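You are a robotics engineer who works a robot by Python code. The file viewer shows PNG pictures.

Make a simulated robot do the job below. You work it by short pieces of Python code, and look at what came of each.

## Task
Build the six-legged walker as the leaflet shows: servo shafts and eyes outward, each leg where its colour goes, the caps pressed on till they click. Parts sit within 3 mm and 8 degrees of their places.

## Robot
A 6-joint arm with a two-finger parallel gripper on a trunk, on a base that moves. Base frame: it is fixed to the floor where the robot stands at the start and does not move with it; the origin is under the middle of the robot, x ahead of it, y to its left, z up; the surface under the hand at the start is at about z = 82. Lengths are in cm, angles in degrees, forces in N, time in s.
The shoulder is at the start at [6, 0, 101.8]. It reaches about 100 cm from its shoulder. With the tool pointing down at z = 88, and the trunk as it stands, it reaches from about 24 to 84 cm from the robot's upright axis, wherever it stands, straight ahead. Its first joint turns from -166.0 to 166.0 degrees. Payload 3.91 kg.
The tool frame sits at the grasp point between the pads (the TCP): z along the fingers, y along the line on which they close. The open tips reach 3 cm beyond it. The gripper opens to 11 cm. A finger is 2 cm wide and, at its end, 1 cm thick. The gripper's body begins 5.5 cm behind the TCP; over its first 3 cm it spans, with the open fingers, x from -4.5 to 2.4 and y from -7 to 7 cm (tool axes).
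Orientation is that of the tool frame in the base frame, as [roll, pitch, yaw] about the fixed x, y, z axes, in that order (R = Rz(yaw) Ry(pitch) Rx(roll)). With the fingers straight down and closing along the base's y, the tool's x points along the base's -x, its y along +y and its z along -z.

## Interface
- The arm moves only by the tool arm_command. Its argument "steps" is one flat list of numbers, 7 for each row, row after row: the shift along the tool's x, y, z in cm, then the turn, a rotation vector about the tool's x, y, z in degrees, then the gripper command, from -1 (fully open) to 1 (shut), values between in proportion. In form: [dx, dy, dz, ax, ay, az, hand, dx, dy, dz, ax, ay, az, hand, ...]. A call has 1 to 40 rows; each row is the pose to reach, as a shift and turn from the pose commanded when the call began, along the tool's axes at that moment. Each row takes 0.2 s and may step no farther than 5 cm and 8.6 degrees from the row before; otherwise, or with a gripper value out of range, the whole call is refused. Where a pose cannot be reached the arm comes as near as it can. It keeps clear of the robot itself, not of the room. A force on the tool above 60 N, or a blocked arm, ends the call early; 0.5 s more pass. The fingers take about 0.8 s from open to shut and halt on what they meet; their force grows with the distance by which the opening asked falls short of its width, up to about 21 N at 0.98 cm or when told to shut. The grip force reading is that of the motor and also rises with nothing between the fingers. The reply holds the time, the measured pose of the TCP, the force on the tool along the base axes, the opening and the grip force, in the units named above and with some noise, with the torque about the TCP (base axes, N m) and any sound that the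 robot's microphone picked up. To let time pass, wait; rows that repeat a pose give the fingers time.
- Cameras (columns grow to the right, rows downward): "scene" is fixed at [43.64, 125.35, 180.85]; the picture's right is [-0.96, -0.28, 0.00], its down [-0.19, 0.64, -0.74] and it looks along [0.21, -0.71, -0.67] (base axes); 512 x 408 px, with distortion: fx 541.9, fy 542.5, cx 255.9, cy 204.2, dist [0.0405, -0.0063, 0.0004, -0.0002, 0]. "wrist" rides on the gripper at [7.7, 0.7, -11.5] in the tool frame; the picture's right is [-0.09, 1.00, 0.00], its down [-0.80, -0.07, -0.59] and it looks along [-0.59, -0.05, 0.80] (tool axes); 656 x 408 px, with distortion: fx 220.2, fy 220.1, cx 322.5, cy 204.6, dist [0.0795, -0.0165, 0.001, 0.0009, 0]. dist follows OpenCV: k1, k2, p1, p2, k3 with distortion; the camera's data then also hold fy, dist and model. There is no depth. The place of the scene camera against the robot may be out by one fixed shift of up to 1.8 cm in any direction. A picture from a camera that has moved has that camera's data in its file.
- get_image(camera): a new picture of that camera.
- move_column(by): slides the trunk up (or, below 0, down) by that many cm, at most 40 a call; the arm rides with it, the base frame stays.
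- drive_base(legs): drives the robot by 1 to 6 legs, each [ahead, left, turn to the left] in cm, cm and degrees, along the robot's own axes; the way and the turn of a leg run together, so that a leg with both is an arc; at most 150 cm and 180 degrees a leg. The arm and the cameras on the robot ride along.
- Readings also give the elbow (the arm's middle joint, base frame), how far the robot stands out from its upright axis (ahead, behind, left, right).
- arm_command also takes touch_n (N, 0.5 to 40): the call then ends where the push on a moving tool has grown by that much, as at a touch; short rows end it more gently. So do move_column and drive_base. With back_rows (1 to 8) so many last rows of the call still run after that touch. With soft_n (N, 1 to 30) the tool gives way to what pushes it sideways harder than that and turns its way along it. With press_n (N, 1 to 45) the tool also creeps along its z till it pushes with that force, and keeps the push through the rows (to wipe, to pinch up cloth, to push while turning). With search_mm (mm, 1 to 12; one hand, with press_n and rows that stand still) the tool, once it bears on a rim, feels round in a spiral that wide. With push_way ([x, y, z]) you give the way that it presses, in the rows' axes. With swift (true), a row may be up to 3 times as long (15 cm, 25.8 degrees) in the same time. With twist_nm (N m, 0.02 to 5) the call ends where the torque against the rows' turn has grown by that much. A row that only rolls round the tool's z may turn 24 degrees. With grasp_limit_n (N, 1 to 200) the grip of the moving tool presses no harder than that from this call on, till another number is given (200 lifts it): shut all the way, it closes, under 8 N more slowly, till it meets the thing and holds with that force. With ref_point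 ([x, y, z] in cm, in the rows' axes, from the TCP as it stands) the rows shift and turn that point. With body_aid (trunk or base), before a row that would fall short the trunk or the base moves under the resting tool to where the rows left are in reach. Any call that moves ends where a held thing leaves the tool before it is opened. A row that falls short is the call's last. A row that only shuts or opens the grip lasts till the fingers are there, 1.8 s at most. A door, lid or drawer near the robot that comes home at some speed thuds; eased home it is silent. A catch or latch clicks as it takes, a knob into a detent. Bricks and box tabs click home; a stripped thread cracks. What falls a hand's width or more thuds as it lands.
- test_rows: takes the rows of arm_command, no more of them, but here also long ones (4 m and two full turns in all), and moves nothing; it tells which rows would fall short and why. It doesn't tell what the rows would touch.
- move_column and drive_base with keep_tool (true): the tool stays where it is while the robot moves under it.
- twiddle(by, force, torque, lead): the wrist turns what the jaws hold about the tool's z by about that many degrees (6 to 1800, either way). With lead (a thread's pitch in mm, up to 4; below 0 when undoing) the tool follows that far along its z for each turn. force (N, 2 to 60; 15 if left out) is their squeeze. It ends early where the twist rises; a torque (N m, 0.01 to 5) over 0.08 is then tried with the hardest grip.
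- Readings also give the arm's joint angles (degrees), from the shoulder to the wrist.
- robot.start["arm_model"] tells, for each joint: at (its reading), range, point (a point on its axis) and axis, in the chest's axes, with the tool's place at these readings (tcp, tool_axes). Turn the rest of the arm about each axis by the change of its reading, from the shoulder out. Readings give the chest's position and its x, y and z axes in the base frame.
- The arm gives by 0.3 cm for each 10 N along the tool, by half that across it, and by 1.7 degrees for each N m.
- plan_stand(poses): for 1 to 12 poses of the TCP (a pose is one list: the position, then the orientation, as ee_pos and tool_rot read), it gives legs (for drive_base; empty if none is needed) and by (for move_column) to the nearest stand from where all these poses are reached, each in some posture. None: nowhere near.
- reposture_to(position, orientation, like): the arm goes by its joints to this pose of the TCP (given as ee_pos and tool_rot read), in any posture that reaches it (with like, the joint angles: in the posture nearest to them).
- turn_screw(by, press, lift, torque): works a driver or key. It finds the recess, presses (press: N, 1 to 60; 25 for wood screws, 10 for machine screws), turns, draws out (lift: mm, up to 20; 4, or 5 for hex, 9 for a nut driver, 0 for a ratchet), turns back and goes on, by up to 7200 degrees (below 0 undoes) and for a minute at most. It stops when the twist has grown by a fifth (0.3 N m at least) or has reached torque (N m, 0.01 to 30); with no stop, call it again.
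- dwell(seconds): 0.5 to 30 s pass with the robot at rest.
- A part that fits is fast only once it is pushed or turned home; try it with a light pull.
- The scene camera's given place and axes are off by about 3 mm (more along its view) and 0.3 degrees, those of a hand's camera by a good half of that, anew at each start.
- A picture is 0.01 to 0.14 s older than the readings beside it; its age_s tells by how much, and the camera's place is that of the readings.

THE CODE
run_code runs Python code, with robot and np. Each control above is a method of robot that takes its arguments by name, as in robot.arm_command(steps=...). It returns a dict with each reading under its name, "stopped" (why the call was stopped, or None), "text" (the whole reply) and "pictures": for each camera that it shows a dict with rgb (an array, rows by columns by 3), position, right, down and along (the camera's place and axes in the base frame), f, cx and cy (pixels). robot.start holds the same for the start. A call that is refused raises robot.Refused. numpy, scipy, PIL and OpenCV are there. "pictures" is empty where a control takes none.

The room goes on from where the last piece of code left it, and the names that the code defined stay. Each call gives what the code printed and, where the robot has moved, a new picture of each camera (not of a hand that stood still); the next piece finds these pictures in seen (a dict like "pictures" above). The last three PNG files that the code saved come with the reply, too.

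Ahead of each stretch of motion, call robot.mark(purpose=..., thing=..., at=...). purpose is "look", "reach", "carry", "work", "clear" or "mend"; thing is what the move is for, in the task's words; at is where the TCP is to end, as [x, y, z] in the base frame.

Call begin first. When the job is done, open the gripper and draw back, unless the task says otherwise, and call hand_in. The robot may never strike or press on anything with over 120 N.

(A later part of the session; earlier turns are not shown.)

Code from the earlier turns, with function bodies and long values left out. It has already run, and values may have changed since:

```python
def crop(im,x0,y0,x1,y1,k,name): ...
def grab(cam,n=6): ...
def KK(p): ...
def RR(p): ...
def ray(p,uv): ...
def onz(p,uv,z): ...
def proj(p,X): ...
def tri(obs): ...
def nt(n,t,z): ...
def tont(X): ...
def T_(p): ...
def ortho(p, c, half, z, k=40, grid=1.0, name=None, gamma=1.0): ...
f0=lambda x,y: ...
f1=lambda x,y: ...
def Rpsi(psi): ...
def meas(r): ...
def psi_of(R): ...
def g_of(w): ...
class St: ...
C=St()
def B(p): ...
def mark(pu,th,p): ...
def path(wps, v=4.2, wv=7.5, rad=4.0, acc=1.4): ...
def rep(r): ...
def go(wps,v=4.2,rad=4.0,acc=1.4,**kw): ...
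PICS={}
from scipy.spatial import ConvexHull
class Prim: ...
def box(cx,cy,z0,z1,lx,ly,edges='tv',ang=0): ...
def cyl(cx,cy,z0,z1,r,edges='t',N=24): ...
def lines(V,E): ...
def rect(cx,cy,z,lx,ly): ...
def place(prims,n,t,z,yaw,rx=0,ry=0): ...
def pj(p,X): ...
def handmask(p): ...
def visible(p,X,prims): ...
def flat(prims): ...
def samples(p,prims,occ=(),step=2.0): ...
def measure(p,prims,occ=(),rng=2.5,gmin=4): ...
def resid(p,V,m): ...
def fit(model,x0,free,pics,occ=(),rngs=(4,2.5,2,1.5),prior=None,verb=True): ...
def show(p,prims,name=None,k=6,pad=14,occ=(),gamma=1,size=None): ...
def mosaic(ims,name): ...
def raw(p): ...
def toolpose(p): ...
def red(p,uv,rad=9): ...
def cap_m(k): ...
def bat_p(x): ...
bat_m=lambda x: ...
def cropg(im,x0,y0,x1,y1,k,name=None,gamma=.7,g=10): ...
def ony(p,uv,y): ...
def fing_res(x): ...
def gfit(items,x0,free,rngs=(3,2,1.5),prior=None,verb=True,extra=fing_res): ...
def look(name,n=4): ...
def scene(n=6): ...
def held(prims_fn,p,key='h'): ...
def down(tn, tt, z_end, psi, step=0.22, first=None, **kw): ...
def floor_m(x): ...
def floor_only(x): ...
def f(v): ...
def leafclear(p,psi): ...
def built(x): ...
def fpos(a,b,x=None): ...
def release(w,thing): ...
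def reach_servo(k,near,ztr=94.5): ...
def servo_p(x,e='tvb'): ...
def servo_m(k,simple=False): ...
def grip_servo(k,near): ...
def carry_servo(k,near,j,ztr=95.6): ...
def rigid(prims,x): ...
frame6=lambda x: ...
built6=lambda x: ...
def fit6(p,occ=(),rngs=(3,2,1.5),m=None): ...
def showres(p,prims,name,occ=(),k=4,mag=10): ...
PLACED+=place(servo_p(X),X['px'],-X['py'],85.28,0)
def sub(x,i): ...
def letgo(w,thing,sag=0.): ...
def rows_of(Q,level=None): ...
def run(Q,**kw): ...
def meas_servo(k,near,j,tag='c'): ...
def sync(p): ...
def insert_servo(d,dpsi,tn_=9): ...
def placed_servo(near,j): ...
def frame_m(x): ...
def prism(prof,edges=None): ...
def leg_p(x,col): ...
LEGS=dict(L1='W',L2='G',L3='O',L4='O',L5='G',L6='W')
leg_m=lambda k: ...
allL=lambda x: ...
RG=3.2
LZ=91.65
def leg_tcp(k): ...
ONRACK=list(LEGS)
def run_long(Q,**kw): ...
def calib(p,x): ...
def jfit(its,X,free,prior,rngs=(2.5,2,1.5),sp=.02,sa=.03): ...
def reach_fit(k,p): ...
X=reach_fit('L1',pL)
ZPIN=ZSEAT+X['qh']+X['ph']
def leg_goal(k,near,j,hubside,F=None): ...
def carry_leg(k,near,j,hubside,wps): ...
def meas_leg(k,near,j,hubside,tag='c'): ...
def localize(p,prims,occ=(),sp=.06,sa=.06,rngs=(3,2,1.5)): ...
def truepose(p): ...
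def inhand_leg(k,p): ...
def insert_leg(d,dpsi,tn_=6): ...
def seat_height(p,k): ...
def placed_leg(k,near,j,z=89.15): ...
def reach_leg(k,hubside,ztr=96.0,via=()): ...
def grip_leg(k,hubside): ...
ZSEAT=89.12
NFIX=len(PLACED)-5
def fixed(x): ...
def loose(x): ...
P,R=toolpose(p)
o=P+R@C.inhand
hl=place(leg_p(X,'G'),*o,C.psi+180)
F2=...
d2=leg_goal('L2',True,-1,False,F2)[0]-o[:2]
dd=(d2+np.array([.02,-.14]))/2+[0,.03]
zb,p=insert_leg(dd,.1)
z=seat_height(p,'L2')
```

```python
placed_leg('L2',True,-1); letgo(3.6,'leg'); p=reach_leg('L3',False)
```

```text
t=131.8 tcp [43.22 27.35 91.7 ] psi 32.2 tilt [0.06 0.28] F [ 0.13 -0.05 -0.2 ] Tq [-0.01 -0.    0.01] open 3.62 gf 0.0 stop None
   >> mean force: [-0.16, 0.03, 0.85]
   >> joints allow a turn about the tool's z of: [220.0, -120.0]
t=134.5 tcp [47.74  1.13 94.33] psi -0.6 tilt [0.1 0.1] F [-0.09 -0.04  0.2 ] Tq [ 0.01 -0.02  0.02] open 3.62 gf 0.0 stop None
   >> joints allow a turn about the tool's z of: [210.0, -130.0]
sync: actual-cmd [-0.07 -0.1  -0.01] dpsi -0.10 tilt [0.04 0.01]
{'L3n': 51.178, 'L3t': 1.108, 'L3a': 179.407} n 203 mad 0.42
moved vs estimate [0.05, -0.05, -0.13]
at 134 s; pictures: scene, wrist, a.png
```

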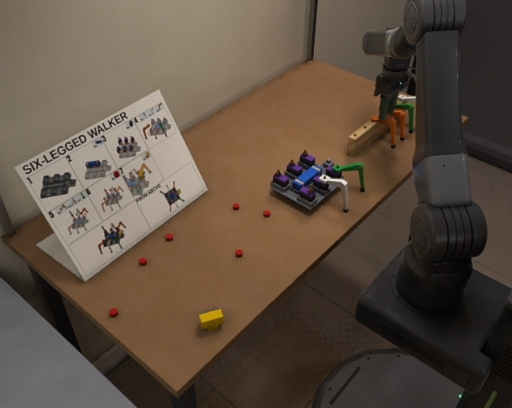

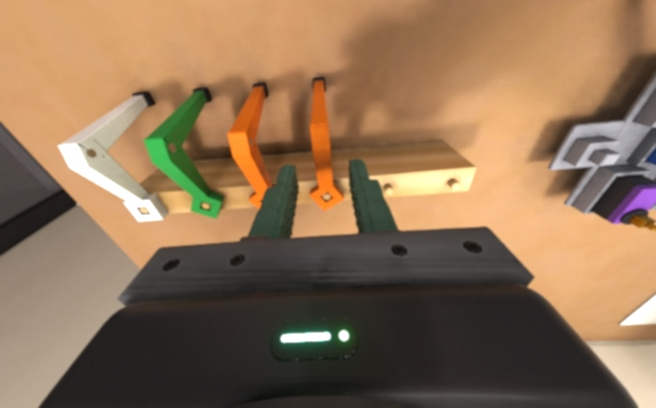

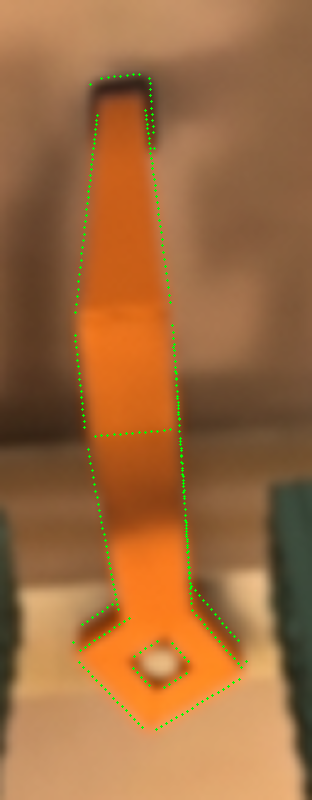

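```python
RACK=[box(51.1,-1.6,82.5,89.15,2.6,31,'t',ang=-.55)]
def clearance(Q,pts_tool,prims,skip=(0,0)):
    eqs=[ConvexHull(p.V).equations for p in prims if p.sil!='noocc']; out=[]
    Q=np.vstack([[*C.p,C.psi,C.w],Q]); Qf=np.stack([np.interp(np.arange(0,len(Q)-.99,.25),np.arange(len(Q)),Q[:,k]) for k in range(4)],1)
    for q in Qf:
        P=pts_tool@Rpsi(q[3]).T+q[:3]; out.append(min((P@e[:,:3].T+e[:,3]).max(1).min() for e in eqs))
    return np.array(out)[::2]
def leg_pts(k):
    V,E=flat(place(leg_p(X,LEGS[k]),0,0,0,0)); P=np.vstack([V[E[:,0]]*(1-s)+V[E[:,1]]*s for s in np.linspace(0,1,7)])
    sg=-1 if C.inhand[0]>0 else 1
    return P*[sg,-sg,-1]+C.inhand
def carry_leg(k,near,j,hubside,wps):
    q,ps=leg_goal(k,near,j,hubside); o=Rpsi(ps)@C.inhand
    h=(q[0]-o[0],q[1]-o[1],ZPIN+.5-o[2]); mark('carry','leg',(h[0],h[1],ZSEAT-o[2]))
    Q=path(wps(h,ps)+[(*h,ps,0)],rad=2.0); cl=clearance(Q,leg_pts(k),built(X)+RACK+sum([leg_m(i)(X) for i in ONRACK],[])); print(len(Q),'clearance',cl.round(1))
    assert cl[4:].min()>.3
    run_long(Q)
    return meas_leg(k,near,j,hubside)
def meas_leg(k,near,j,hubside,tag='c'):
    p=look(k+tag); P,R=toolpose(p); o=P+R@C.inhand
    H=dict(X); H.update(hn=o[0],ht=o[1],hz=o[2],ha=C.psi+(0 if hubside else 180),hrx=0,hry=0)
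    hm=held(lambda x:leg_p(x,LEGS[k]),p); H=fit(hm,H,['hn','ht','ha','hry'],[p],prior=dict(ha=.5,hry=.2),rngs=(3,2,1.5))
    F=fit(lambda x:rigid(fixed(x),x),X,['n','t','yaw','fdz','frx','fry'],[p],occ=hm(H)+loose(X),rngs=(3,2,1.5),prior=dict(fdz=.05,frx=.1,fry=.1,yaw=.1))
    q,ps=leg_goal(k,near,j,hubside,F)
    d1=q-[H['hn'],H['ht']];d2=q-o[:2]; print('correction',d1,'by grasp',d2,'dpsi %.2f'%(ps-C.psi),'leg yaw in hand %.2f'%((H['ha']-C.psi+90)%180-90))
    show(p,built6(F)+hm(H),'a.png',size=1300)
    return (d1+d2)/2,F,H
if grip_leg('L3',False):
    d,F,H=carry_leg('L3',True,1,False,lambda h,ps:[(C.p[0],C.p[1],95.5,C.psi,0),(46,17,102.3,-12,0),(h[0],h[1],102.3,ps,0)])
```

```text
t=136.9 tcp [47.95  1.12 91.71] psi -0.6 tilt [0.1 0.1] F [ 0.65  0.51 -0.3 ] Tq [-0.05  0.03 -0.04] open 1.1 gf 21.2 stop None
   >> joints allow a turn about the tool's z of: [210.0, -130.0]
sync: actual-cmd [-0.05  0.02 -0.08] dpsi 0.16 tilt [ 0.03 -0.07]
{'Qx': -0.04, 'Qy': -0.02, 'Qz': 0.07, 'Qa': 0.02, 'Qb': -0.07, 'Qc': -0.1} n 940 mad 0.33
{'L3n': 51.118, 'L3t': 1.11, 'L3a': 179.392} n 139 mad 0.48
in hand [-3.22 -0.03  2.48] tilt [0.06 0.04]
16 clearance [-0.1  0.3  0.6  1.7  2.4  3.5  4.5  5.3  5.5  6.   6.2  6.8  7.   5.5  3.6  1.6  0.7  1.3  1.6  2.2  1.3  1.1  1.6  3.6  4.5  4.6  4.3  4.2  3.3  2.2  1.2
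  0.9  0.9]
t=141.0 tcp [43.63 42.86 93.76] psi -33.3 tilt [-0.16 -0.25] F [ 0.18 -1.13  0.1 ] Tq [ 0.01  0.02 -0.02] open 1.09 gf 20.7 stop None
   >> joints allow a turn about the tool's z of: [130.0, -210.0]
sync: actual-cmd [0.33 0.05 0.06] dpsi -0.21 tilt [-0.27 -0.16]
{'hn': 46.302, 'ht': 41.069, 'ha': 146.304, 'hry': -0.011} n 141 mad 0.44
{'n': 51.428, 't': 34.971, 'yaw': -0.541, 'fdz': 0.052, 'frx': 0.066, 'fry': 0.308} n 84 mad 0.18
correction [-0.32 -0.03] by grasp [-0.33 -0.06] dpsi 0.25 leg yaw in hand -0.51
at 141 s; pictures: scene, wrist, b.png, a.png
```

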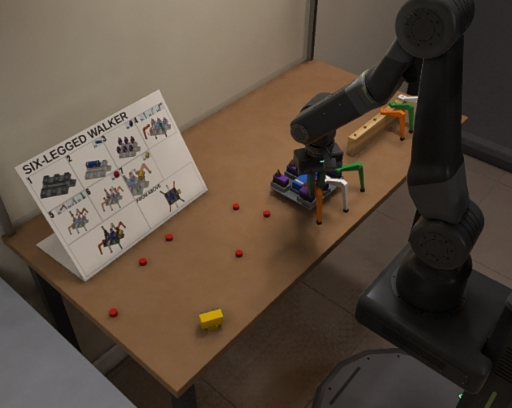

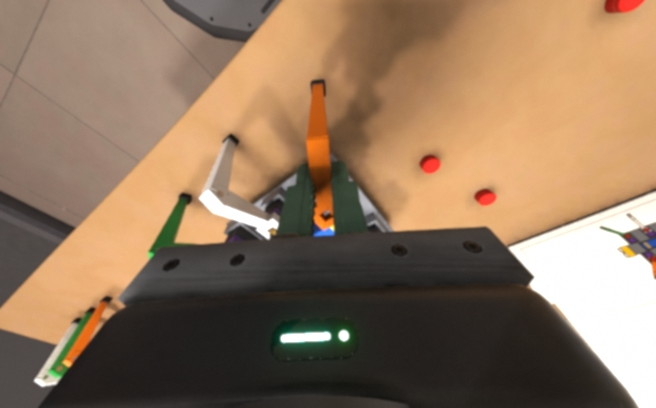

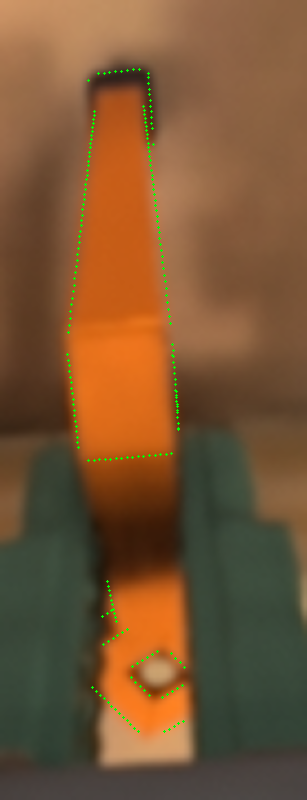

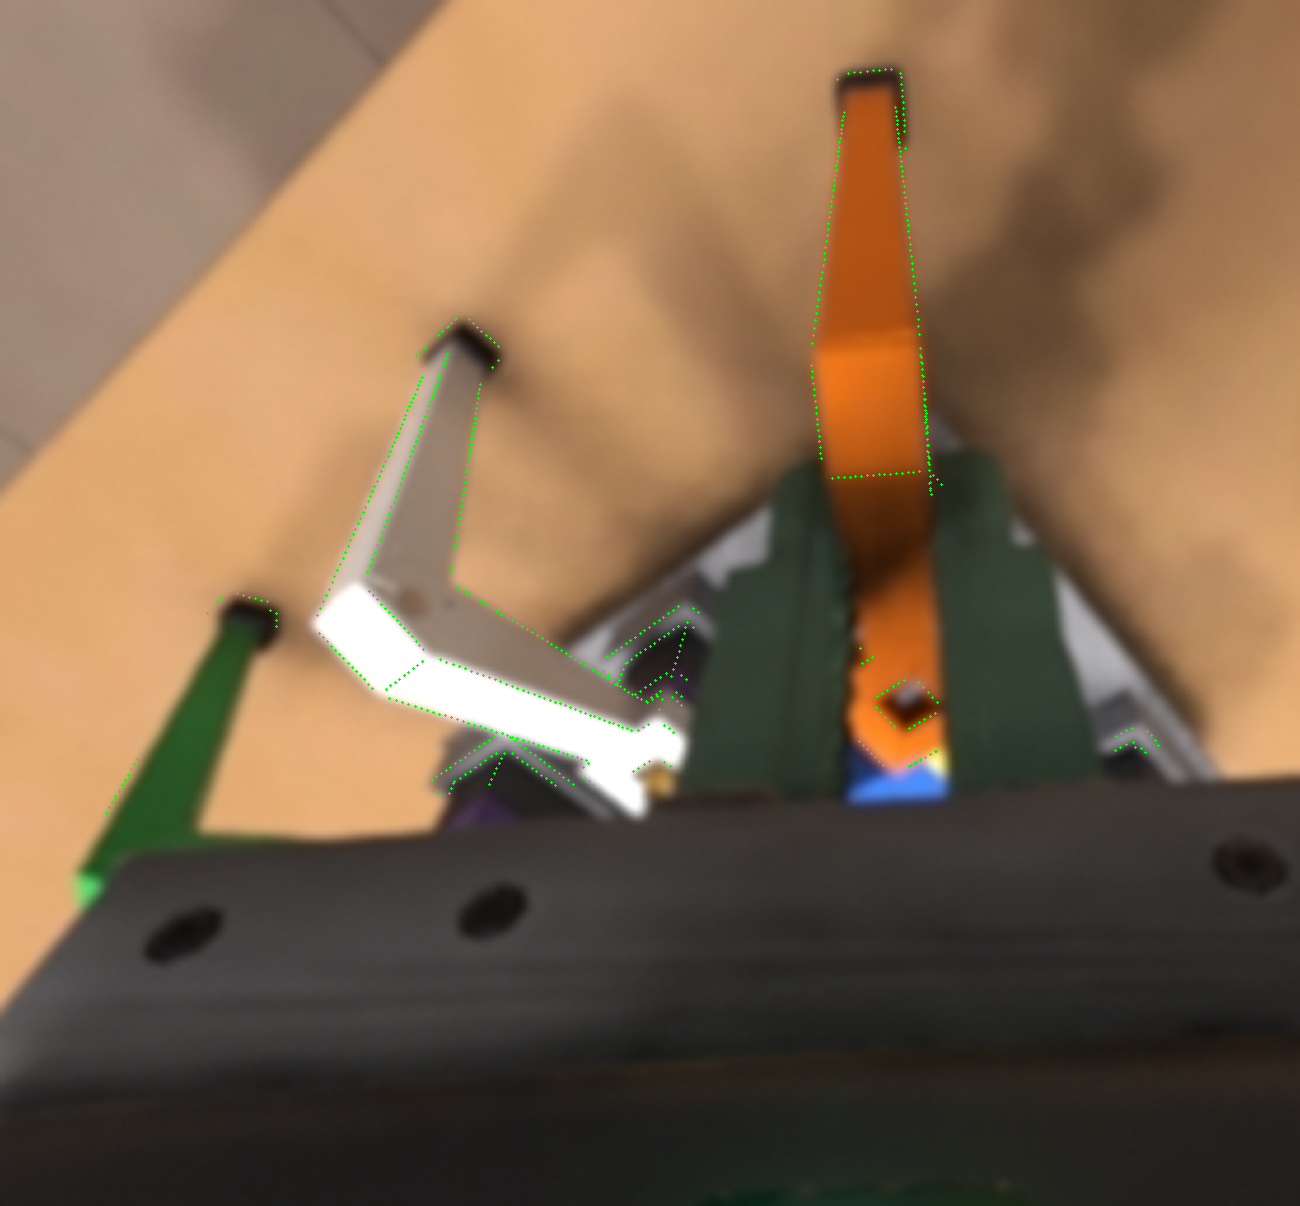

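```python
p=PICS['L3c']; P,R=toolpose(p); o=P+R@C.inhand; hl=place(leg_p(X,'O'),*o,C.psi+180)
P2,R2=localize(p,built(X),occ=hl); o2=P2+R2@C.inhand; d3=leg_goal('L3',True,1,False)[0]-o2[:2]; print(d3)
dd=(d+d3)/2+[-.03,.01]
zb,p=insert_leg(dd,.4); z=seat_height(p,'L3'); cropg(p['rgb'],240,60,420,250,6,'a.png');
```

```text
{'Qx': -0.0, 'Qy': 0.05, 'Qz': -0.05, 'Qa': -0.01, 'Qb': 0.0, 'Qc': -0.06} n 287 mad 0.26
[-0.31 -0.08]
t=144.3 tcp [43.33 42.74 91.63] psi -32.7 tilt [ 0.06 -0.28] F [ 1.78 -0.29  1.  ] Tq [-0.01 -0.09  0.  ] open 1.09 gf 21.0 stop stopped in row 14: the force on the tool changed by as much as was asked; the commanded pose now lies on the row's line, as far along as the tool got
   >> joints allow a turn about the tool's z of: [130.0, -210.0]
   >> stopped in row 14: the force on the tool changed by as much as was asked; the commanded pose now lies on the row's line, as far along as the tool got
sync: actual-cmd [-0.08  0.07 -0.13] dpsi 0.05 tilt [-0.02 -0.34]
hub bottom at 89.01
{'Qx': 0.02, 'Qy': 0.05, 'Qz': -0.02, 'Qa': -0.02, 'Qb': -0.01, 'Qc': -0.04} n 234 mad 0.25
true hub bottom [45.96 41.08 89.  ]
at 144 s; pictures: scene, wrist, a.png
```

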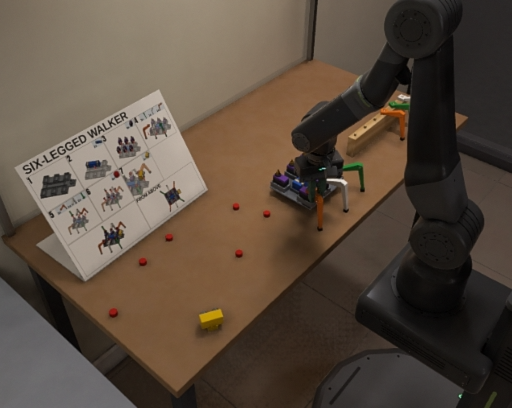

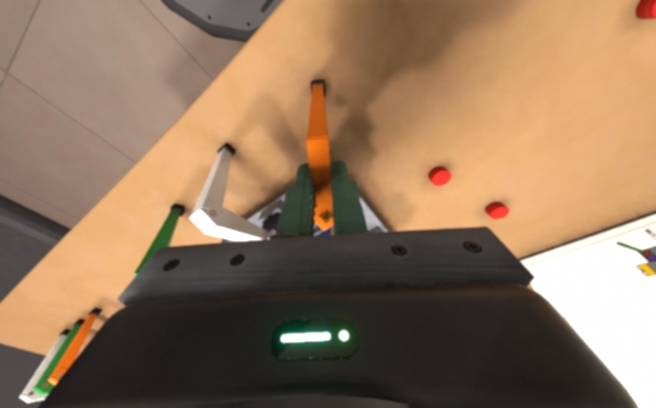

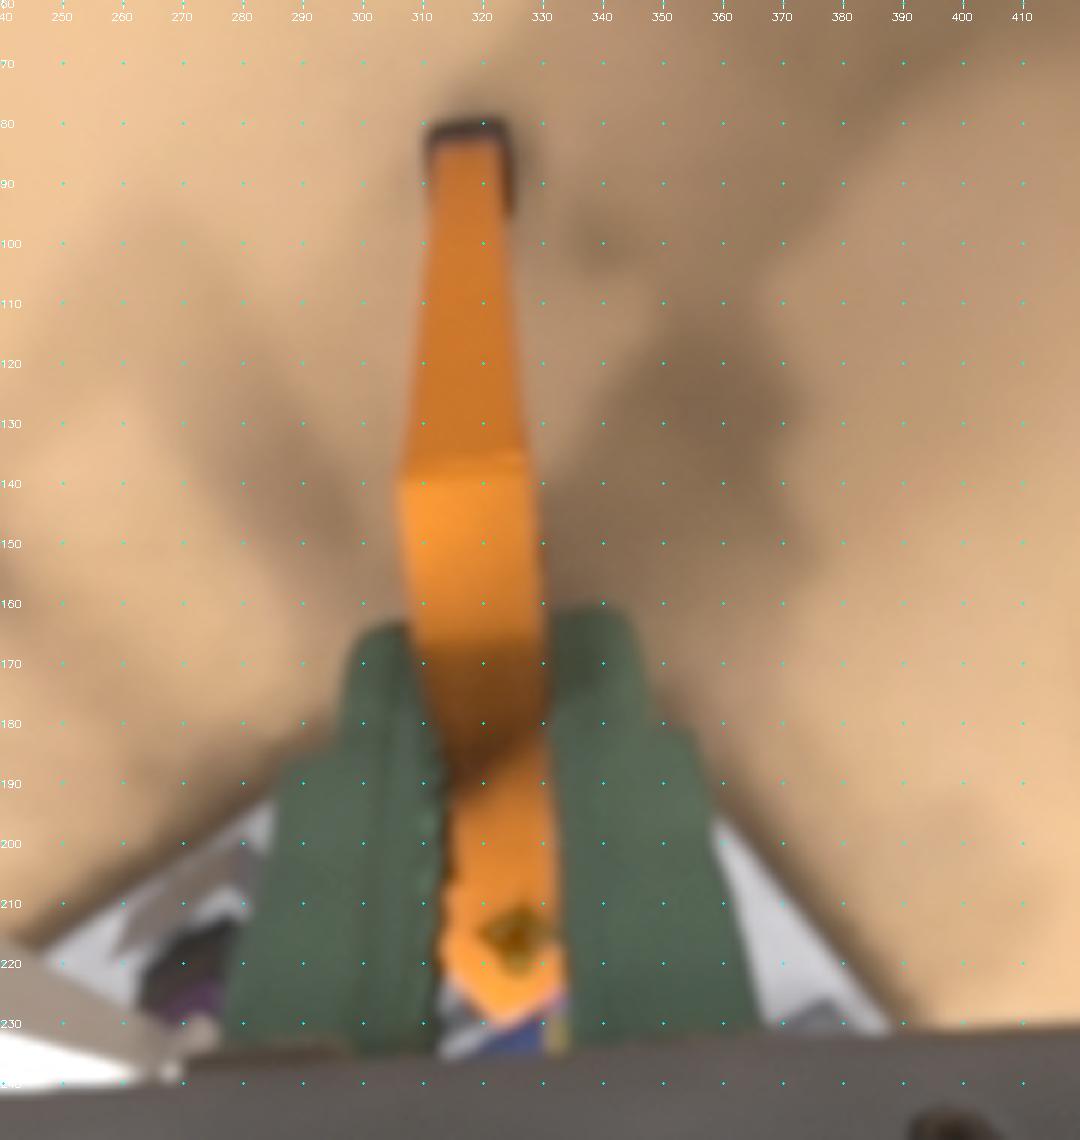

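```python
placed_leg('L3',True,1); letgo(3.6,'leg')
_path=path
def path(wps,v=4.2,wv=8.2,rad=4.0,acc=1.4): return _path(wps,v=v,wv=wv,rad=rad,acc=acc)
q=leg_tcp('L4'); Q=path([(C.p[0],C.p[1],96,C.psi,C.w),(*q,96,-180.5,3.6),(*q,94.3,-180.5,3.6)],rad=2.5); tr=robot.test_rows(steps=rows_of(Q))['text']; print(len(Q),tr)
if 'every row' in tr: p=reach_leg('L4',True)
```

```text
t=145.2 tcp [43.27 42.77 91.65] psi -32.7 tilt [-0.02 -0.22] F [-0.42 -0.52  0.2 ] Tq [ 0.01  0.03 -0.02] open 3.61 gf 0.1 stop None
   >> mean force: [0.32, -0.78, 0.73]
   >> joints allow a turn about the tool's z of: [130.0, -210.0]
22 every row is in reach
t=150.6 tcp [47.63 -4.37 94.33] psi 179.3 tilt [0.  0.2] F [-0.84  0.16 -0.4 ] Tq [ 0.02 -0.04  0.04] open 3.61 gf 0.1 stop None
   >> joints allow a turn about the tool's z of: [30.0, -300.0]
sync: actual-cmd [-0.15  0.03 -0.25] dpsi -0.06 tilt [0.06 0.3 ]
{'L4n': 51.17, 'L4t': -4.155, 'L4a': 179.456} n 212 mad 0.50
moved vs estimate [0.1, 0.11, -0.03]
at 151 s; pictures: scene, wrist, a.png
```

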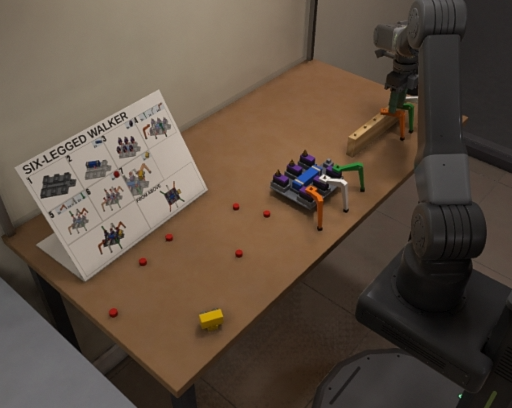

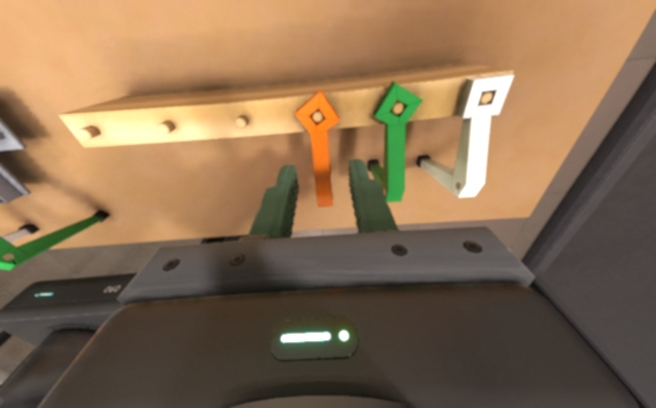

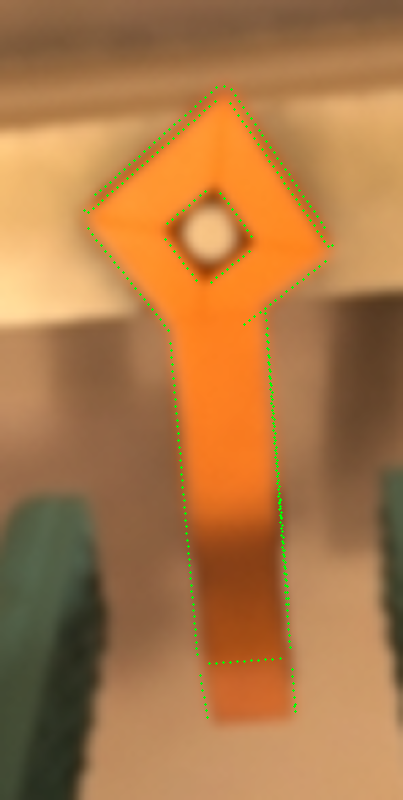

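```python
def far_wps(h,ps):
    p0=C.p; return [(p0[0],p0[1],98.5,C.psi,0),(p0[0]+1,p0[1]+5,102.3,C.psi+.12*(ps-C.psi),0),(h[0],h[1],102.3,ps,0)]
if grip_leg('L4',True):
    d,F,H=carry_leg('L4',False,-1,True,far_wps)
```

```text
t=152.6 tcp [47.97 -4.2  91.76] psi 179.3 tilt [0.  0.3] F [-0.31 -0.03 -0.3 ] Tq [-0.02  0.02  0.03] open 1.12 gf 21.3 stop None
   >> joints allow a turn about the tool's z of: [30.0, -300.0]
sync: actual-cmd [ 0.06 -0.04  0.16] dpsi -0.02 tilt [0.   0.46]
{'Qx': -0.08, 'Qy': -0.06, 'Qz': 0.13, 'Qa': -0.0, 'Qb': -0.03, 'Qc': -0.05} n 613 mad 0.30
{'L4n': 51.056, 'L4t': -4.248, 'L4a': 179.17} n 162 mad 0.25
in hand [3.1  0.   2.78] tilt [0.  0.4]
25 clearance [-0.1  0.2  0.5  1.5  2.   3.2  4.1  4.8  5.   4.8  4.6  4.2  3.8  3.8  3.8  3.8  3.8  3.8  3.8  3.8  3.8  3.8  3.8  3.8  3.8  3.8  3.8  3.8  3.8  3.8  3.8
  3.8  3.8  4.2  4.8  5.4  6.   6.5  7.   6.4  5.8  4.8  4.3  4.4  4.3  4.2  3.1  2.1  1.2  0.9  0.9]
t=158.0 tcp [59.45 27.18 93.78] psi -33.1 tilt [-0.03  0.14] F [-0.28 -0.35  0.5 ] Tq [0.02 0.02 0.03] open 1.11 gf 20.8 stop None
   >> joints allow a turn about the tool's z of: [150.0, -190.0]
sync: actual-cmd [-0.12  0.05 -0.08] dpsi -0.24 tilt [-0.02  0.06]
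{'hn': 56.789, 'ht': 28.959, 'ha': -34.306, 'hry': -5.043} n 150 mad 0.38
{'n': 51.426, 't': 35.021, 'yaw': -0.582, 'fdz': -0.036, 'frx': 0.689, 'fry': 0.446} n 816 mad 0.44
correction [ 0.08 -0.01] by grasp [ 0.1  -0.04] dpsi 0.24 leg yaw in hand -1.09
at 158 s; pictures: scene, wrist, b.png, a.png
```

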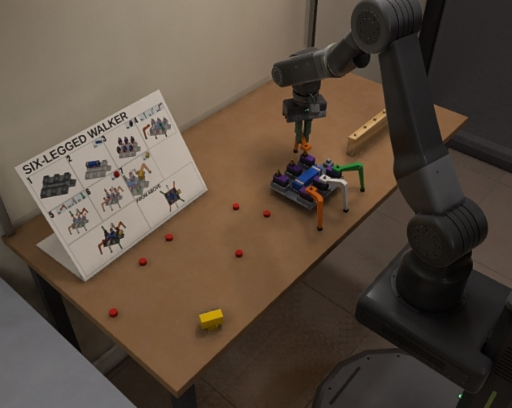

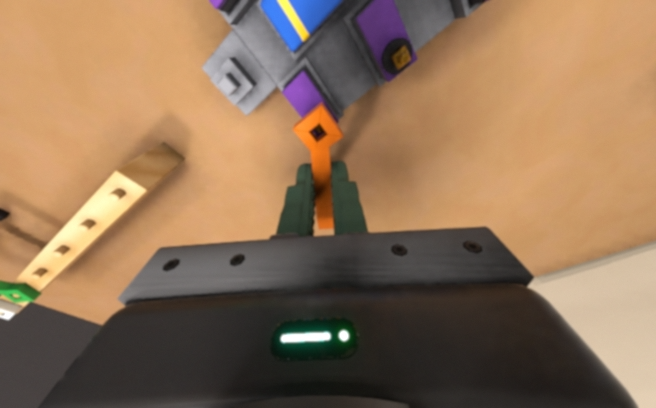

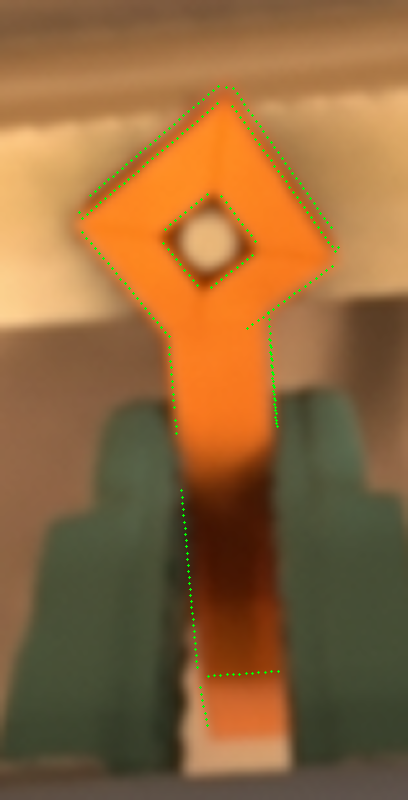

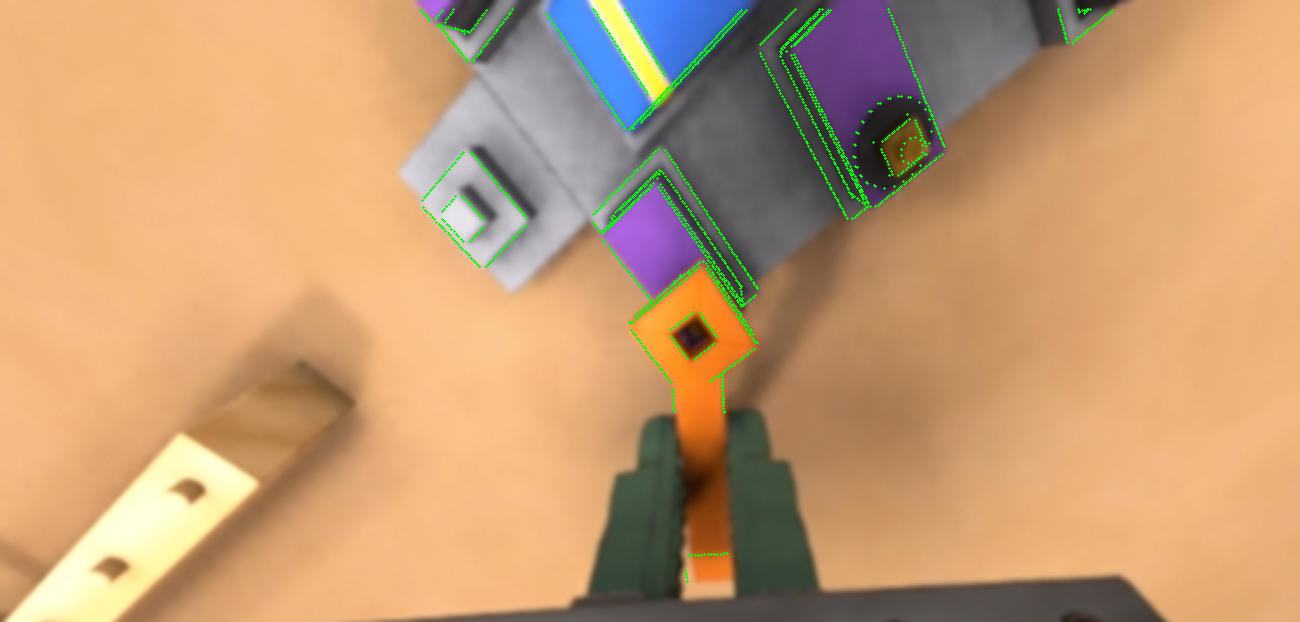

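```python
p=PICS['L4c']; pg=PICS['L4g']
mosaic([cropg(pg['rgb'],280,95,360,240,7,gamma=1),cropg(p['rgb'],280,95,360,240,7,gamma=1)],'a.png')
def hub_inhand(p,k,z):
    # hub top outline and hole only, at a fixed depth in the hand
    P,R=toolpose(p); o=P+R@np.array([C.inhand[0],C.inhand[1],z]); H={**X,'hn':o[0],'ht':o[1],'hz':o[2],'ha':C.psi+(180 if C.inhand[0]<0 else 0)}
    def m(x):
        L=leg_p(x,LEGS[k]); L[0].E=[(4+i,4+(i+1)%4) for i in range(4)]; L[2].E=[]; L[3].E=[];L[4].E=[]; return place(L,x['hn'],x['ht'],x['hz'],x['ha'])
    H=fit(m,H,['hn','ht','ha','LH','Lh'],[p],rngs=(2.5,1.5),prior=dict(ha=2)); return np.array([H['hn'],H['ht'],H['hz']]),H,m
o,H,m=hub_inhand(p,'L4',2.6); P,R=toolpose(p); print('in hand',R.T@(o-P))
def servo_direct(p,near,j,F,occ):
    q=fpos((-1 if near else 1)*X['px'],j*X['py'],F); Z={**X,'hn':q[0],'ht':q[1],'hz':85.28+F['fdz'],'ha':F['yaw']+(180 if near else 0)}
    sm=lambda x:place(servo_p(x),x['hn'],x['ht'],x['hz'],x['ha'])
    Z2=fit(sm,Z,['hn','ht','ha'],[p],occ=frame6(F)+occ,rngs=(2,1.5),prior=dict(ha=.3)); a=np.radians(Z2['ha']); return np.array([Z2['hn']+X['so']*np.cos(a),Z2['ht']+X['so']*np.sin(a)]),sm(Z2)
F=fit(lambda x:rigid(fixed(x),x),X,['n','t','yaw','fdz'],[p],occ=m(H)+loose(X),prior=dict(fdz=.05,yaw=.1))
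sh,sp_=servo_direct(p,False,-1,F,m(H)); print('direct',sh-o[:2],'via frame',leg_goal('L4',False,-1,True,F)[0]-o[:2])
show(p,sp_+m(H)[:2],'b.png',size=800);
```

```text
{'hn': 56.679, 'ht': 29.049, 'ha': -33.946, 'LH': 2.286, 'Lh': 0.772} n 84 mad 0.43
in hand [3.2  0.01 2.6 ]
{'n': 51.439, 't': 35.013, 'yaw': -0.669, 'fdz': -0.122} n 793 mad 0.49
{'hn': 55.868, 'ht': 29.003, 'ha': 0.054} n 100 mad 0.42
direct [ 0.17 -0.04] via frame [ 0.19 -0.12]
at 158 s; pictures: a.png, b.png
```

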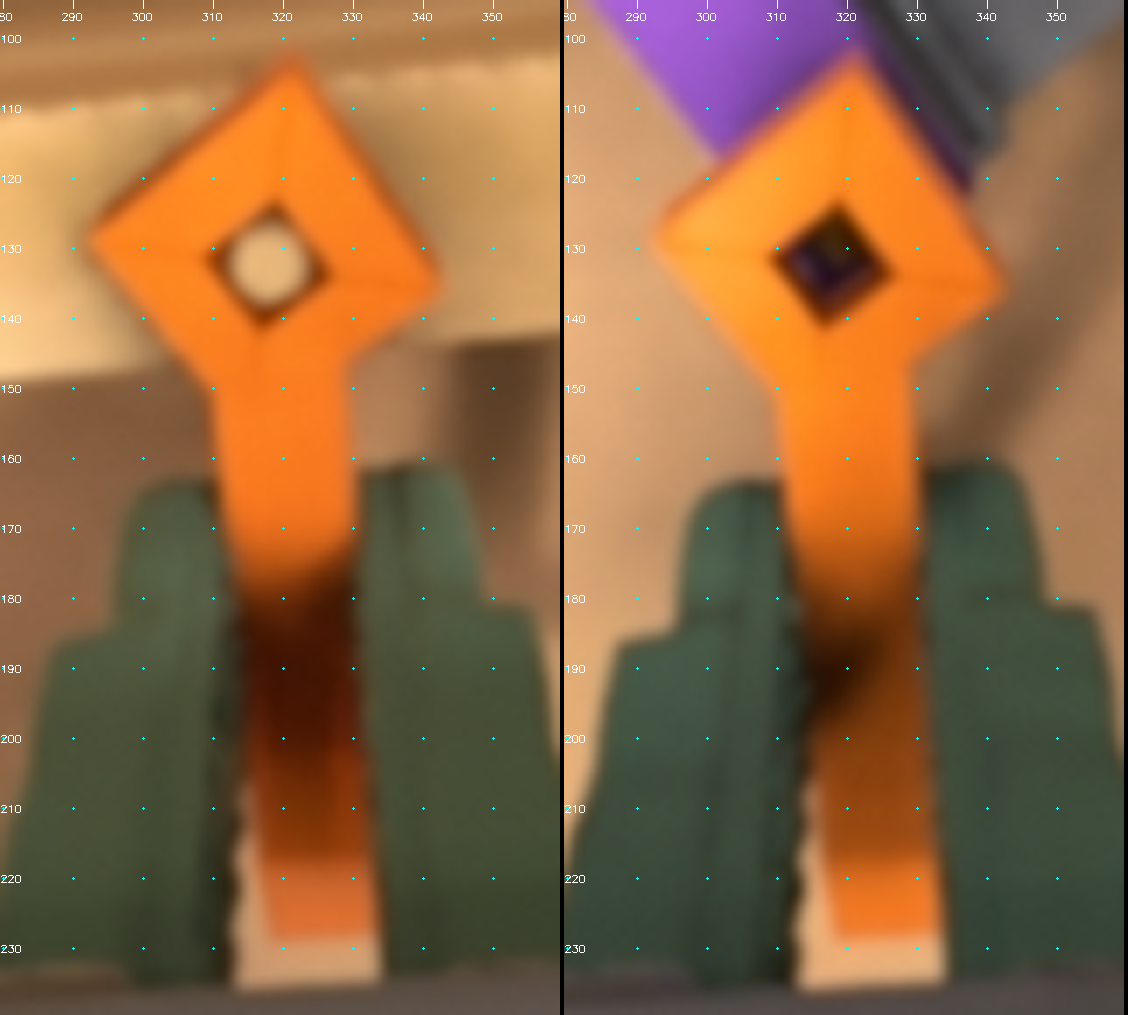

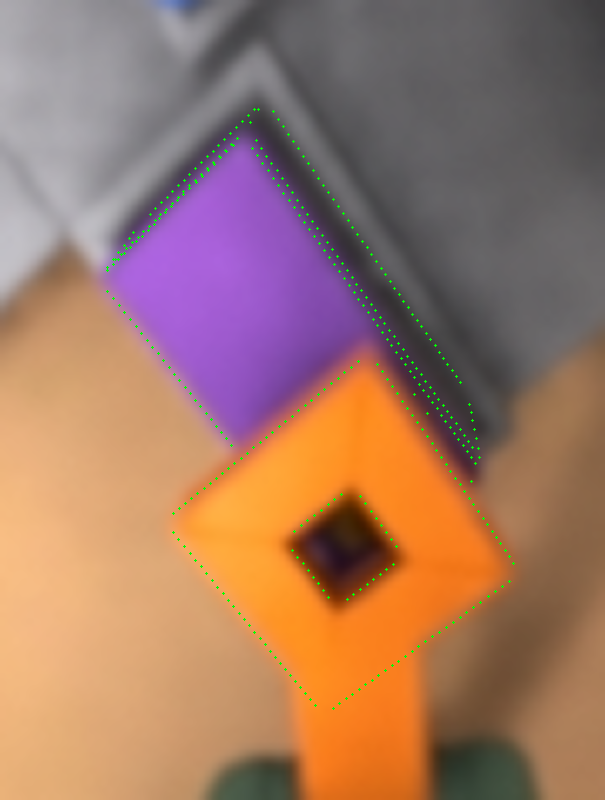

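```python
C.inhand=np.array([3.18,0.01,2.6])
zb,p=insert_leg((.16,-.07),.4); z=seat_height(p,'L4'); cropg(p['rgb'],240,40,420,230,6,'a.png');
```

```text
t=161.2 tcp [59.53 27.24 91.88] psi -32.8 tilt [-0.06  0.28] F [-0.1  -0.26  0.1 ] Tq [0.01 0.   0.  ] open 1.11 gf 21.1 stop stopped in row 13: the force on the tool changed by as much as was asked; the commanded pose now lies on the row's line, as far along as the tool got
   >> joints allow a turn about the tool's z of: [150.0, -190.0]
   >> stopped in row 13: the force on the tool changed by as much as was asked; the commanded pose now lies on the row's line, as far along as the tool got
sync: actual-cmd [ 0.03 -0.05 -0.07] dpsi 0.14 tilt [-0.09  0.17]
hub bottom at 89.21
{'Qx': -0.03, 'Qy': 0.06, 'Qz': 0.03, 'Qa': 0.06, 'Qb': -0.01, 'Qc': 0.05} n 806 mad 0.45
true hub bottom [56.86 28.97 89.25]
at 161 s; pictures: scene, wrist, a.png
```

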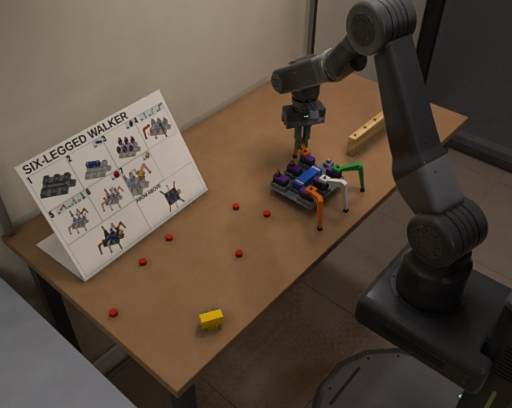

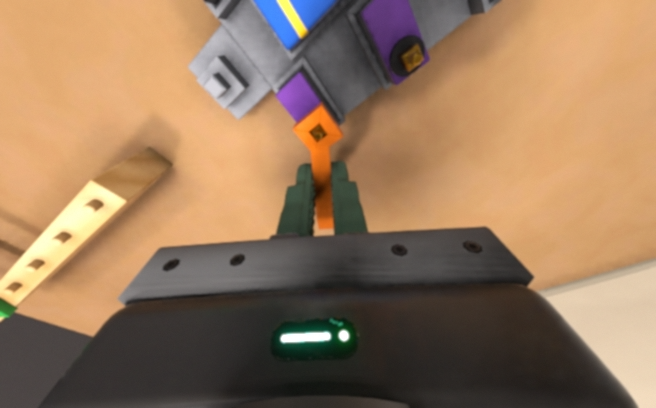

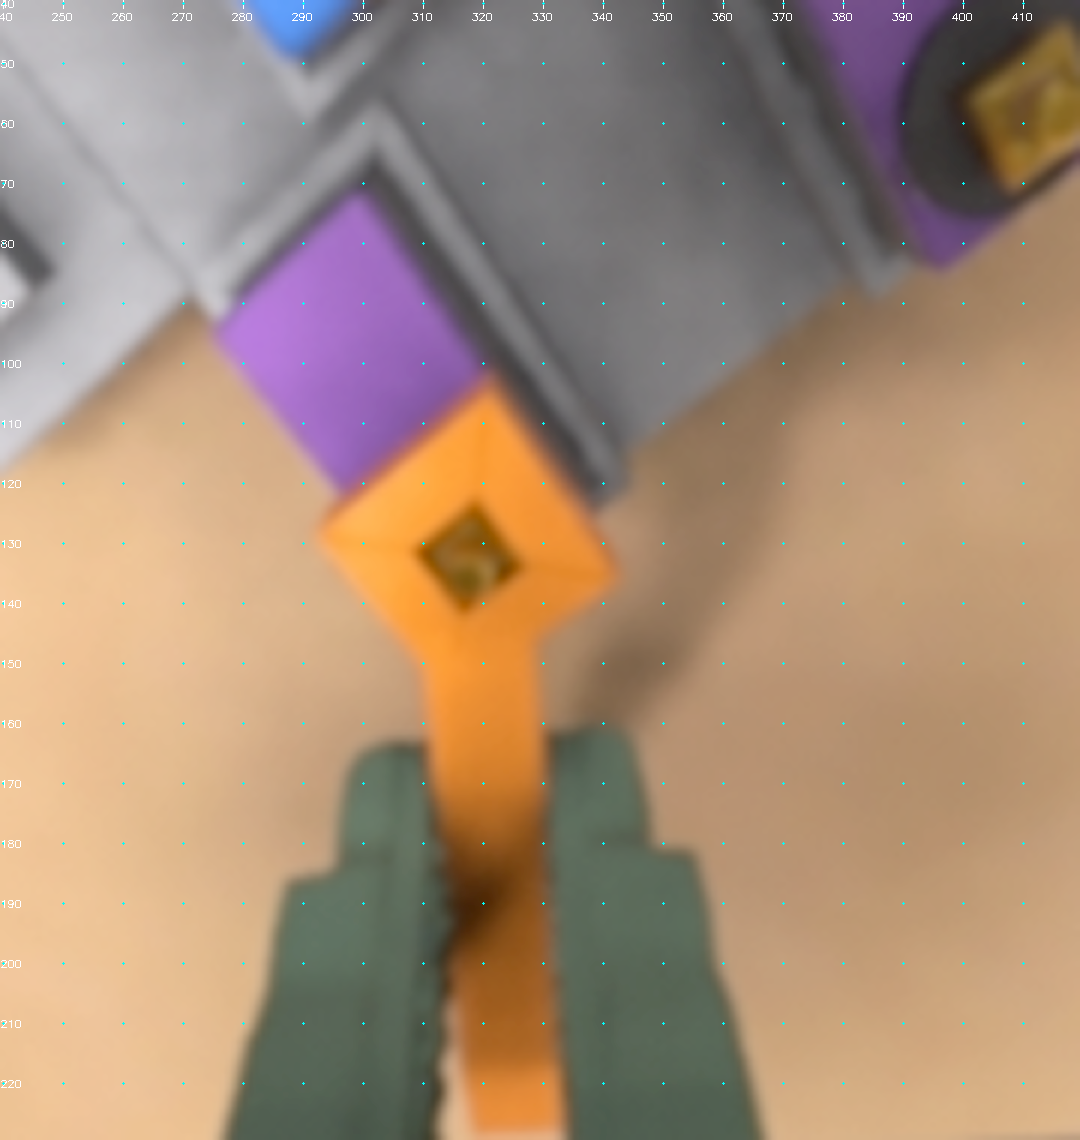

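```python
placed_leg('L4',False,-1); letgo(3.6,'leg'); p=reach_leg('L6',True)
```

```text
t=161.9 tcp [59.59 27.1  91.92] psi -32.8 tilt [-0.14  0.33] F [ 0.35  0.93 -0.3 ] Tq [-0.   -0.02  0.  ] open 3.62 gf 0.0 stop None
   >> mean force: [0.13, 0.38, -0.04]
   >> joints allow a turn about the tool's z of: [150.0, -190.0]
t=166.8 tcp [ 47.75 -15.13  94.42] psi 179.6 tilt [-0.  -0.3] F [ 0.17 -0.14  0.4 ] Tq [ 0.01 -0.    0.01] open 3.62 gf 0.0 stop None
   >> joints allow a turn about the tool's z of: [40.0, -300.0]
sync: actual-cmd [ 0.18 -0.02 -0.08] dpsi 0.12 tilt [ 0.07 -0.34]
{'L6n': 51.183, 'L6t': -14.92, 'L6a': 179.162} n 194 mad 0.23
moved vs estimate [0.23, 0.19, -0.32]
at 167 s; pictures: scene, wrist, a.png
```

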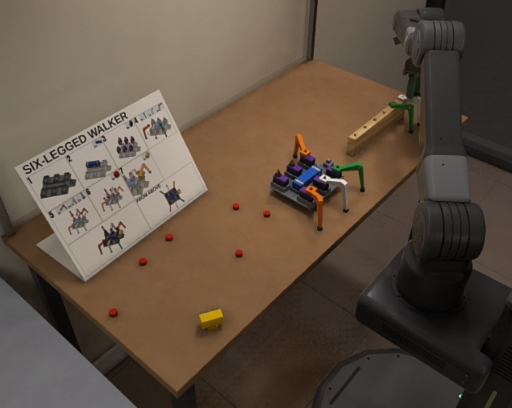

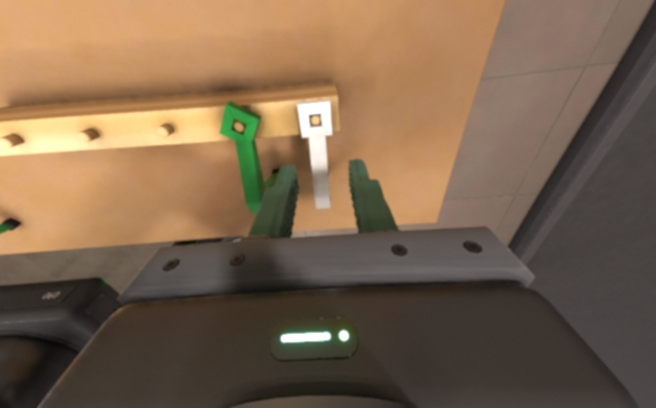

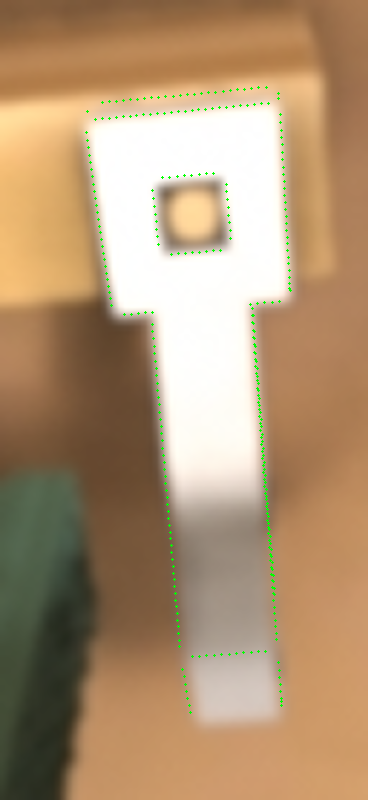

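```python
def inhand_leg(k,p):
    P,R=toolpose(p); z=((P[2]+p['meas'][0][2]-.06)/2+.04)-X['zrack']; C.inhand=np.array([RG,0,z])
    o,H,m=hub_inhand(p,k,z); ih=R.T@(o-P); print('in hand',ih); return ih,R
def far_meas(k,j):
    p=PICS[k+'c']; o,H,m=hub_inhand(p,k,C.inhand[2]); P,R=toolpose(p); print('in hand now',R.T@(o-P))
    F=fit(lambda x:rigid(fixed(x),x),X,['n','t','yaw','fdz'],[p],occ=m(H)+loose(X),prior=dict(fdz=.05,yaw=.1))
    sh,sp_=servo_direct(p,False,j,F,m(H)); d1=sh-o[:2]; q,ps=leg_goal(k,False,j,True,F); d2=q-o[:2]; print('direct',d1,'via frame',d2,'dpsi',ps-H['ha'])
    show(p,sp_+m(H)[:2],'b.png',size=700); return (d1+d2)/2,ps-H['ha']
def far_wps(h,ps):
    p0=C.p; return [(p0[0],p0[1],101.5,C.psi,0),(p0[0]+1,p0[1]+6,102.6,C.psi+.12*(ps-C.psi),0),(h[0],h[1],102.6,ps,0)]
if grip_leg('L6',True):
    d,F,H=carry_leg('L6',False,0,True,far_wps); dd,dp=far_meas('L6',0)
```

```text
t=168.7 tcp [ 47.83 -15.    91.96] psi 179.1 tilt [-0.  -0.3] F [ 0.17 -0.36  0.4 ] Tq [ 0.04 -0.01 -0.04] open 1.1 gf 20.3 stop None
   >> joints allow a turn about the tool's z of: [40.0, -300.0]
sync: actual-cmd [ 0.04 -0.12  0.23] dpsi 0.04 tilt [-0.13 -0.23]
{'hn': 51.248, 'ht': -15.026, 'ha': -180.783, 'LH': 2.239, 'Lh': 0.842} n 62 mad 0.06
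in hand [ 3.23 -0.02  2.77]
29 clearance [-0.   0.3  0.7  1.7  2.   3.6  3.9  3.5  3.2  2.4  1.6  0.9  0.7  1.   1.3  1.3  1.3  1.6  2.5  3.4  3.6  3.7  4.   4.1  4.1  4.1  4.1  4.1  4.1  4.1  4.1
  4.1  4.1  4.1  4.1  4.1  4.5  5.   5.5  6.   5.   3.8  2.6  1.3  0.8  0.8  1.1  1.8  3.1  4.4  5.5  5.4  5.2  4.9  3.3  2.2  1.2  0.9  0.9]
t=175.0 tcp [60.06 34.87 93.92] psi -0.8 tilt [0.2 0.1] F [ 0.01  0.22 -0.6 ] Tq [0.01 0.04 0.01] open 1.09 gf 21.0 stop None
   >> joints allow a turn about the tool's z of: [170.0, -160.0]
sync: actual-cmd [-0.25  0.05 -0.09] dpsi -0.12 tilt [-0.01  0.09]
{'hn': 56.659, 'ht': 35.016, 'ha': -1.303, 'hry': 0.181} n 115 mad 0.20
{'n': 51.311, 't': 35.022, 'yaw': -0.575, 'fdz': -0.025, 'frx': 0.386, 'fry': 0.839} n 1002 mad 0.30
correction [ 0.15 -0.05] by grasp [ 0.13 -0.03] dpsi 0.12 leg yaw in hand -0.60
{'hn': 56.673, 'ht': 35.015, 'ha': -0.961, 'LH': 2.264, 'Lh': 0.756} n 72 mad 0.08
in hand now [ 3.24 -0.01  2.77]
{'n': 51.329, 't': 35.022, 'yaw': -0.65, 'fdz': -0.073} n 996 mad 0.36
{'hn': 55.837, 'ht': 34.959, 'ha': -0.693} n 92 mad 0.17
direct [ 0.15 -0.07] via frame [ 0.16 -0.05] dpsi 0.31104449769969955
at 175 s; pictures: scene, wrist, a.png, b.png
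```

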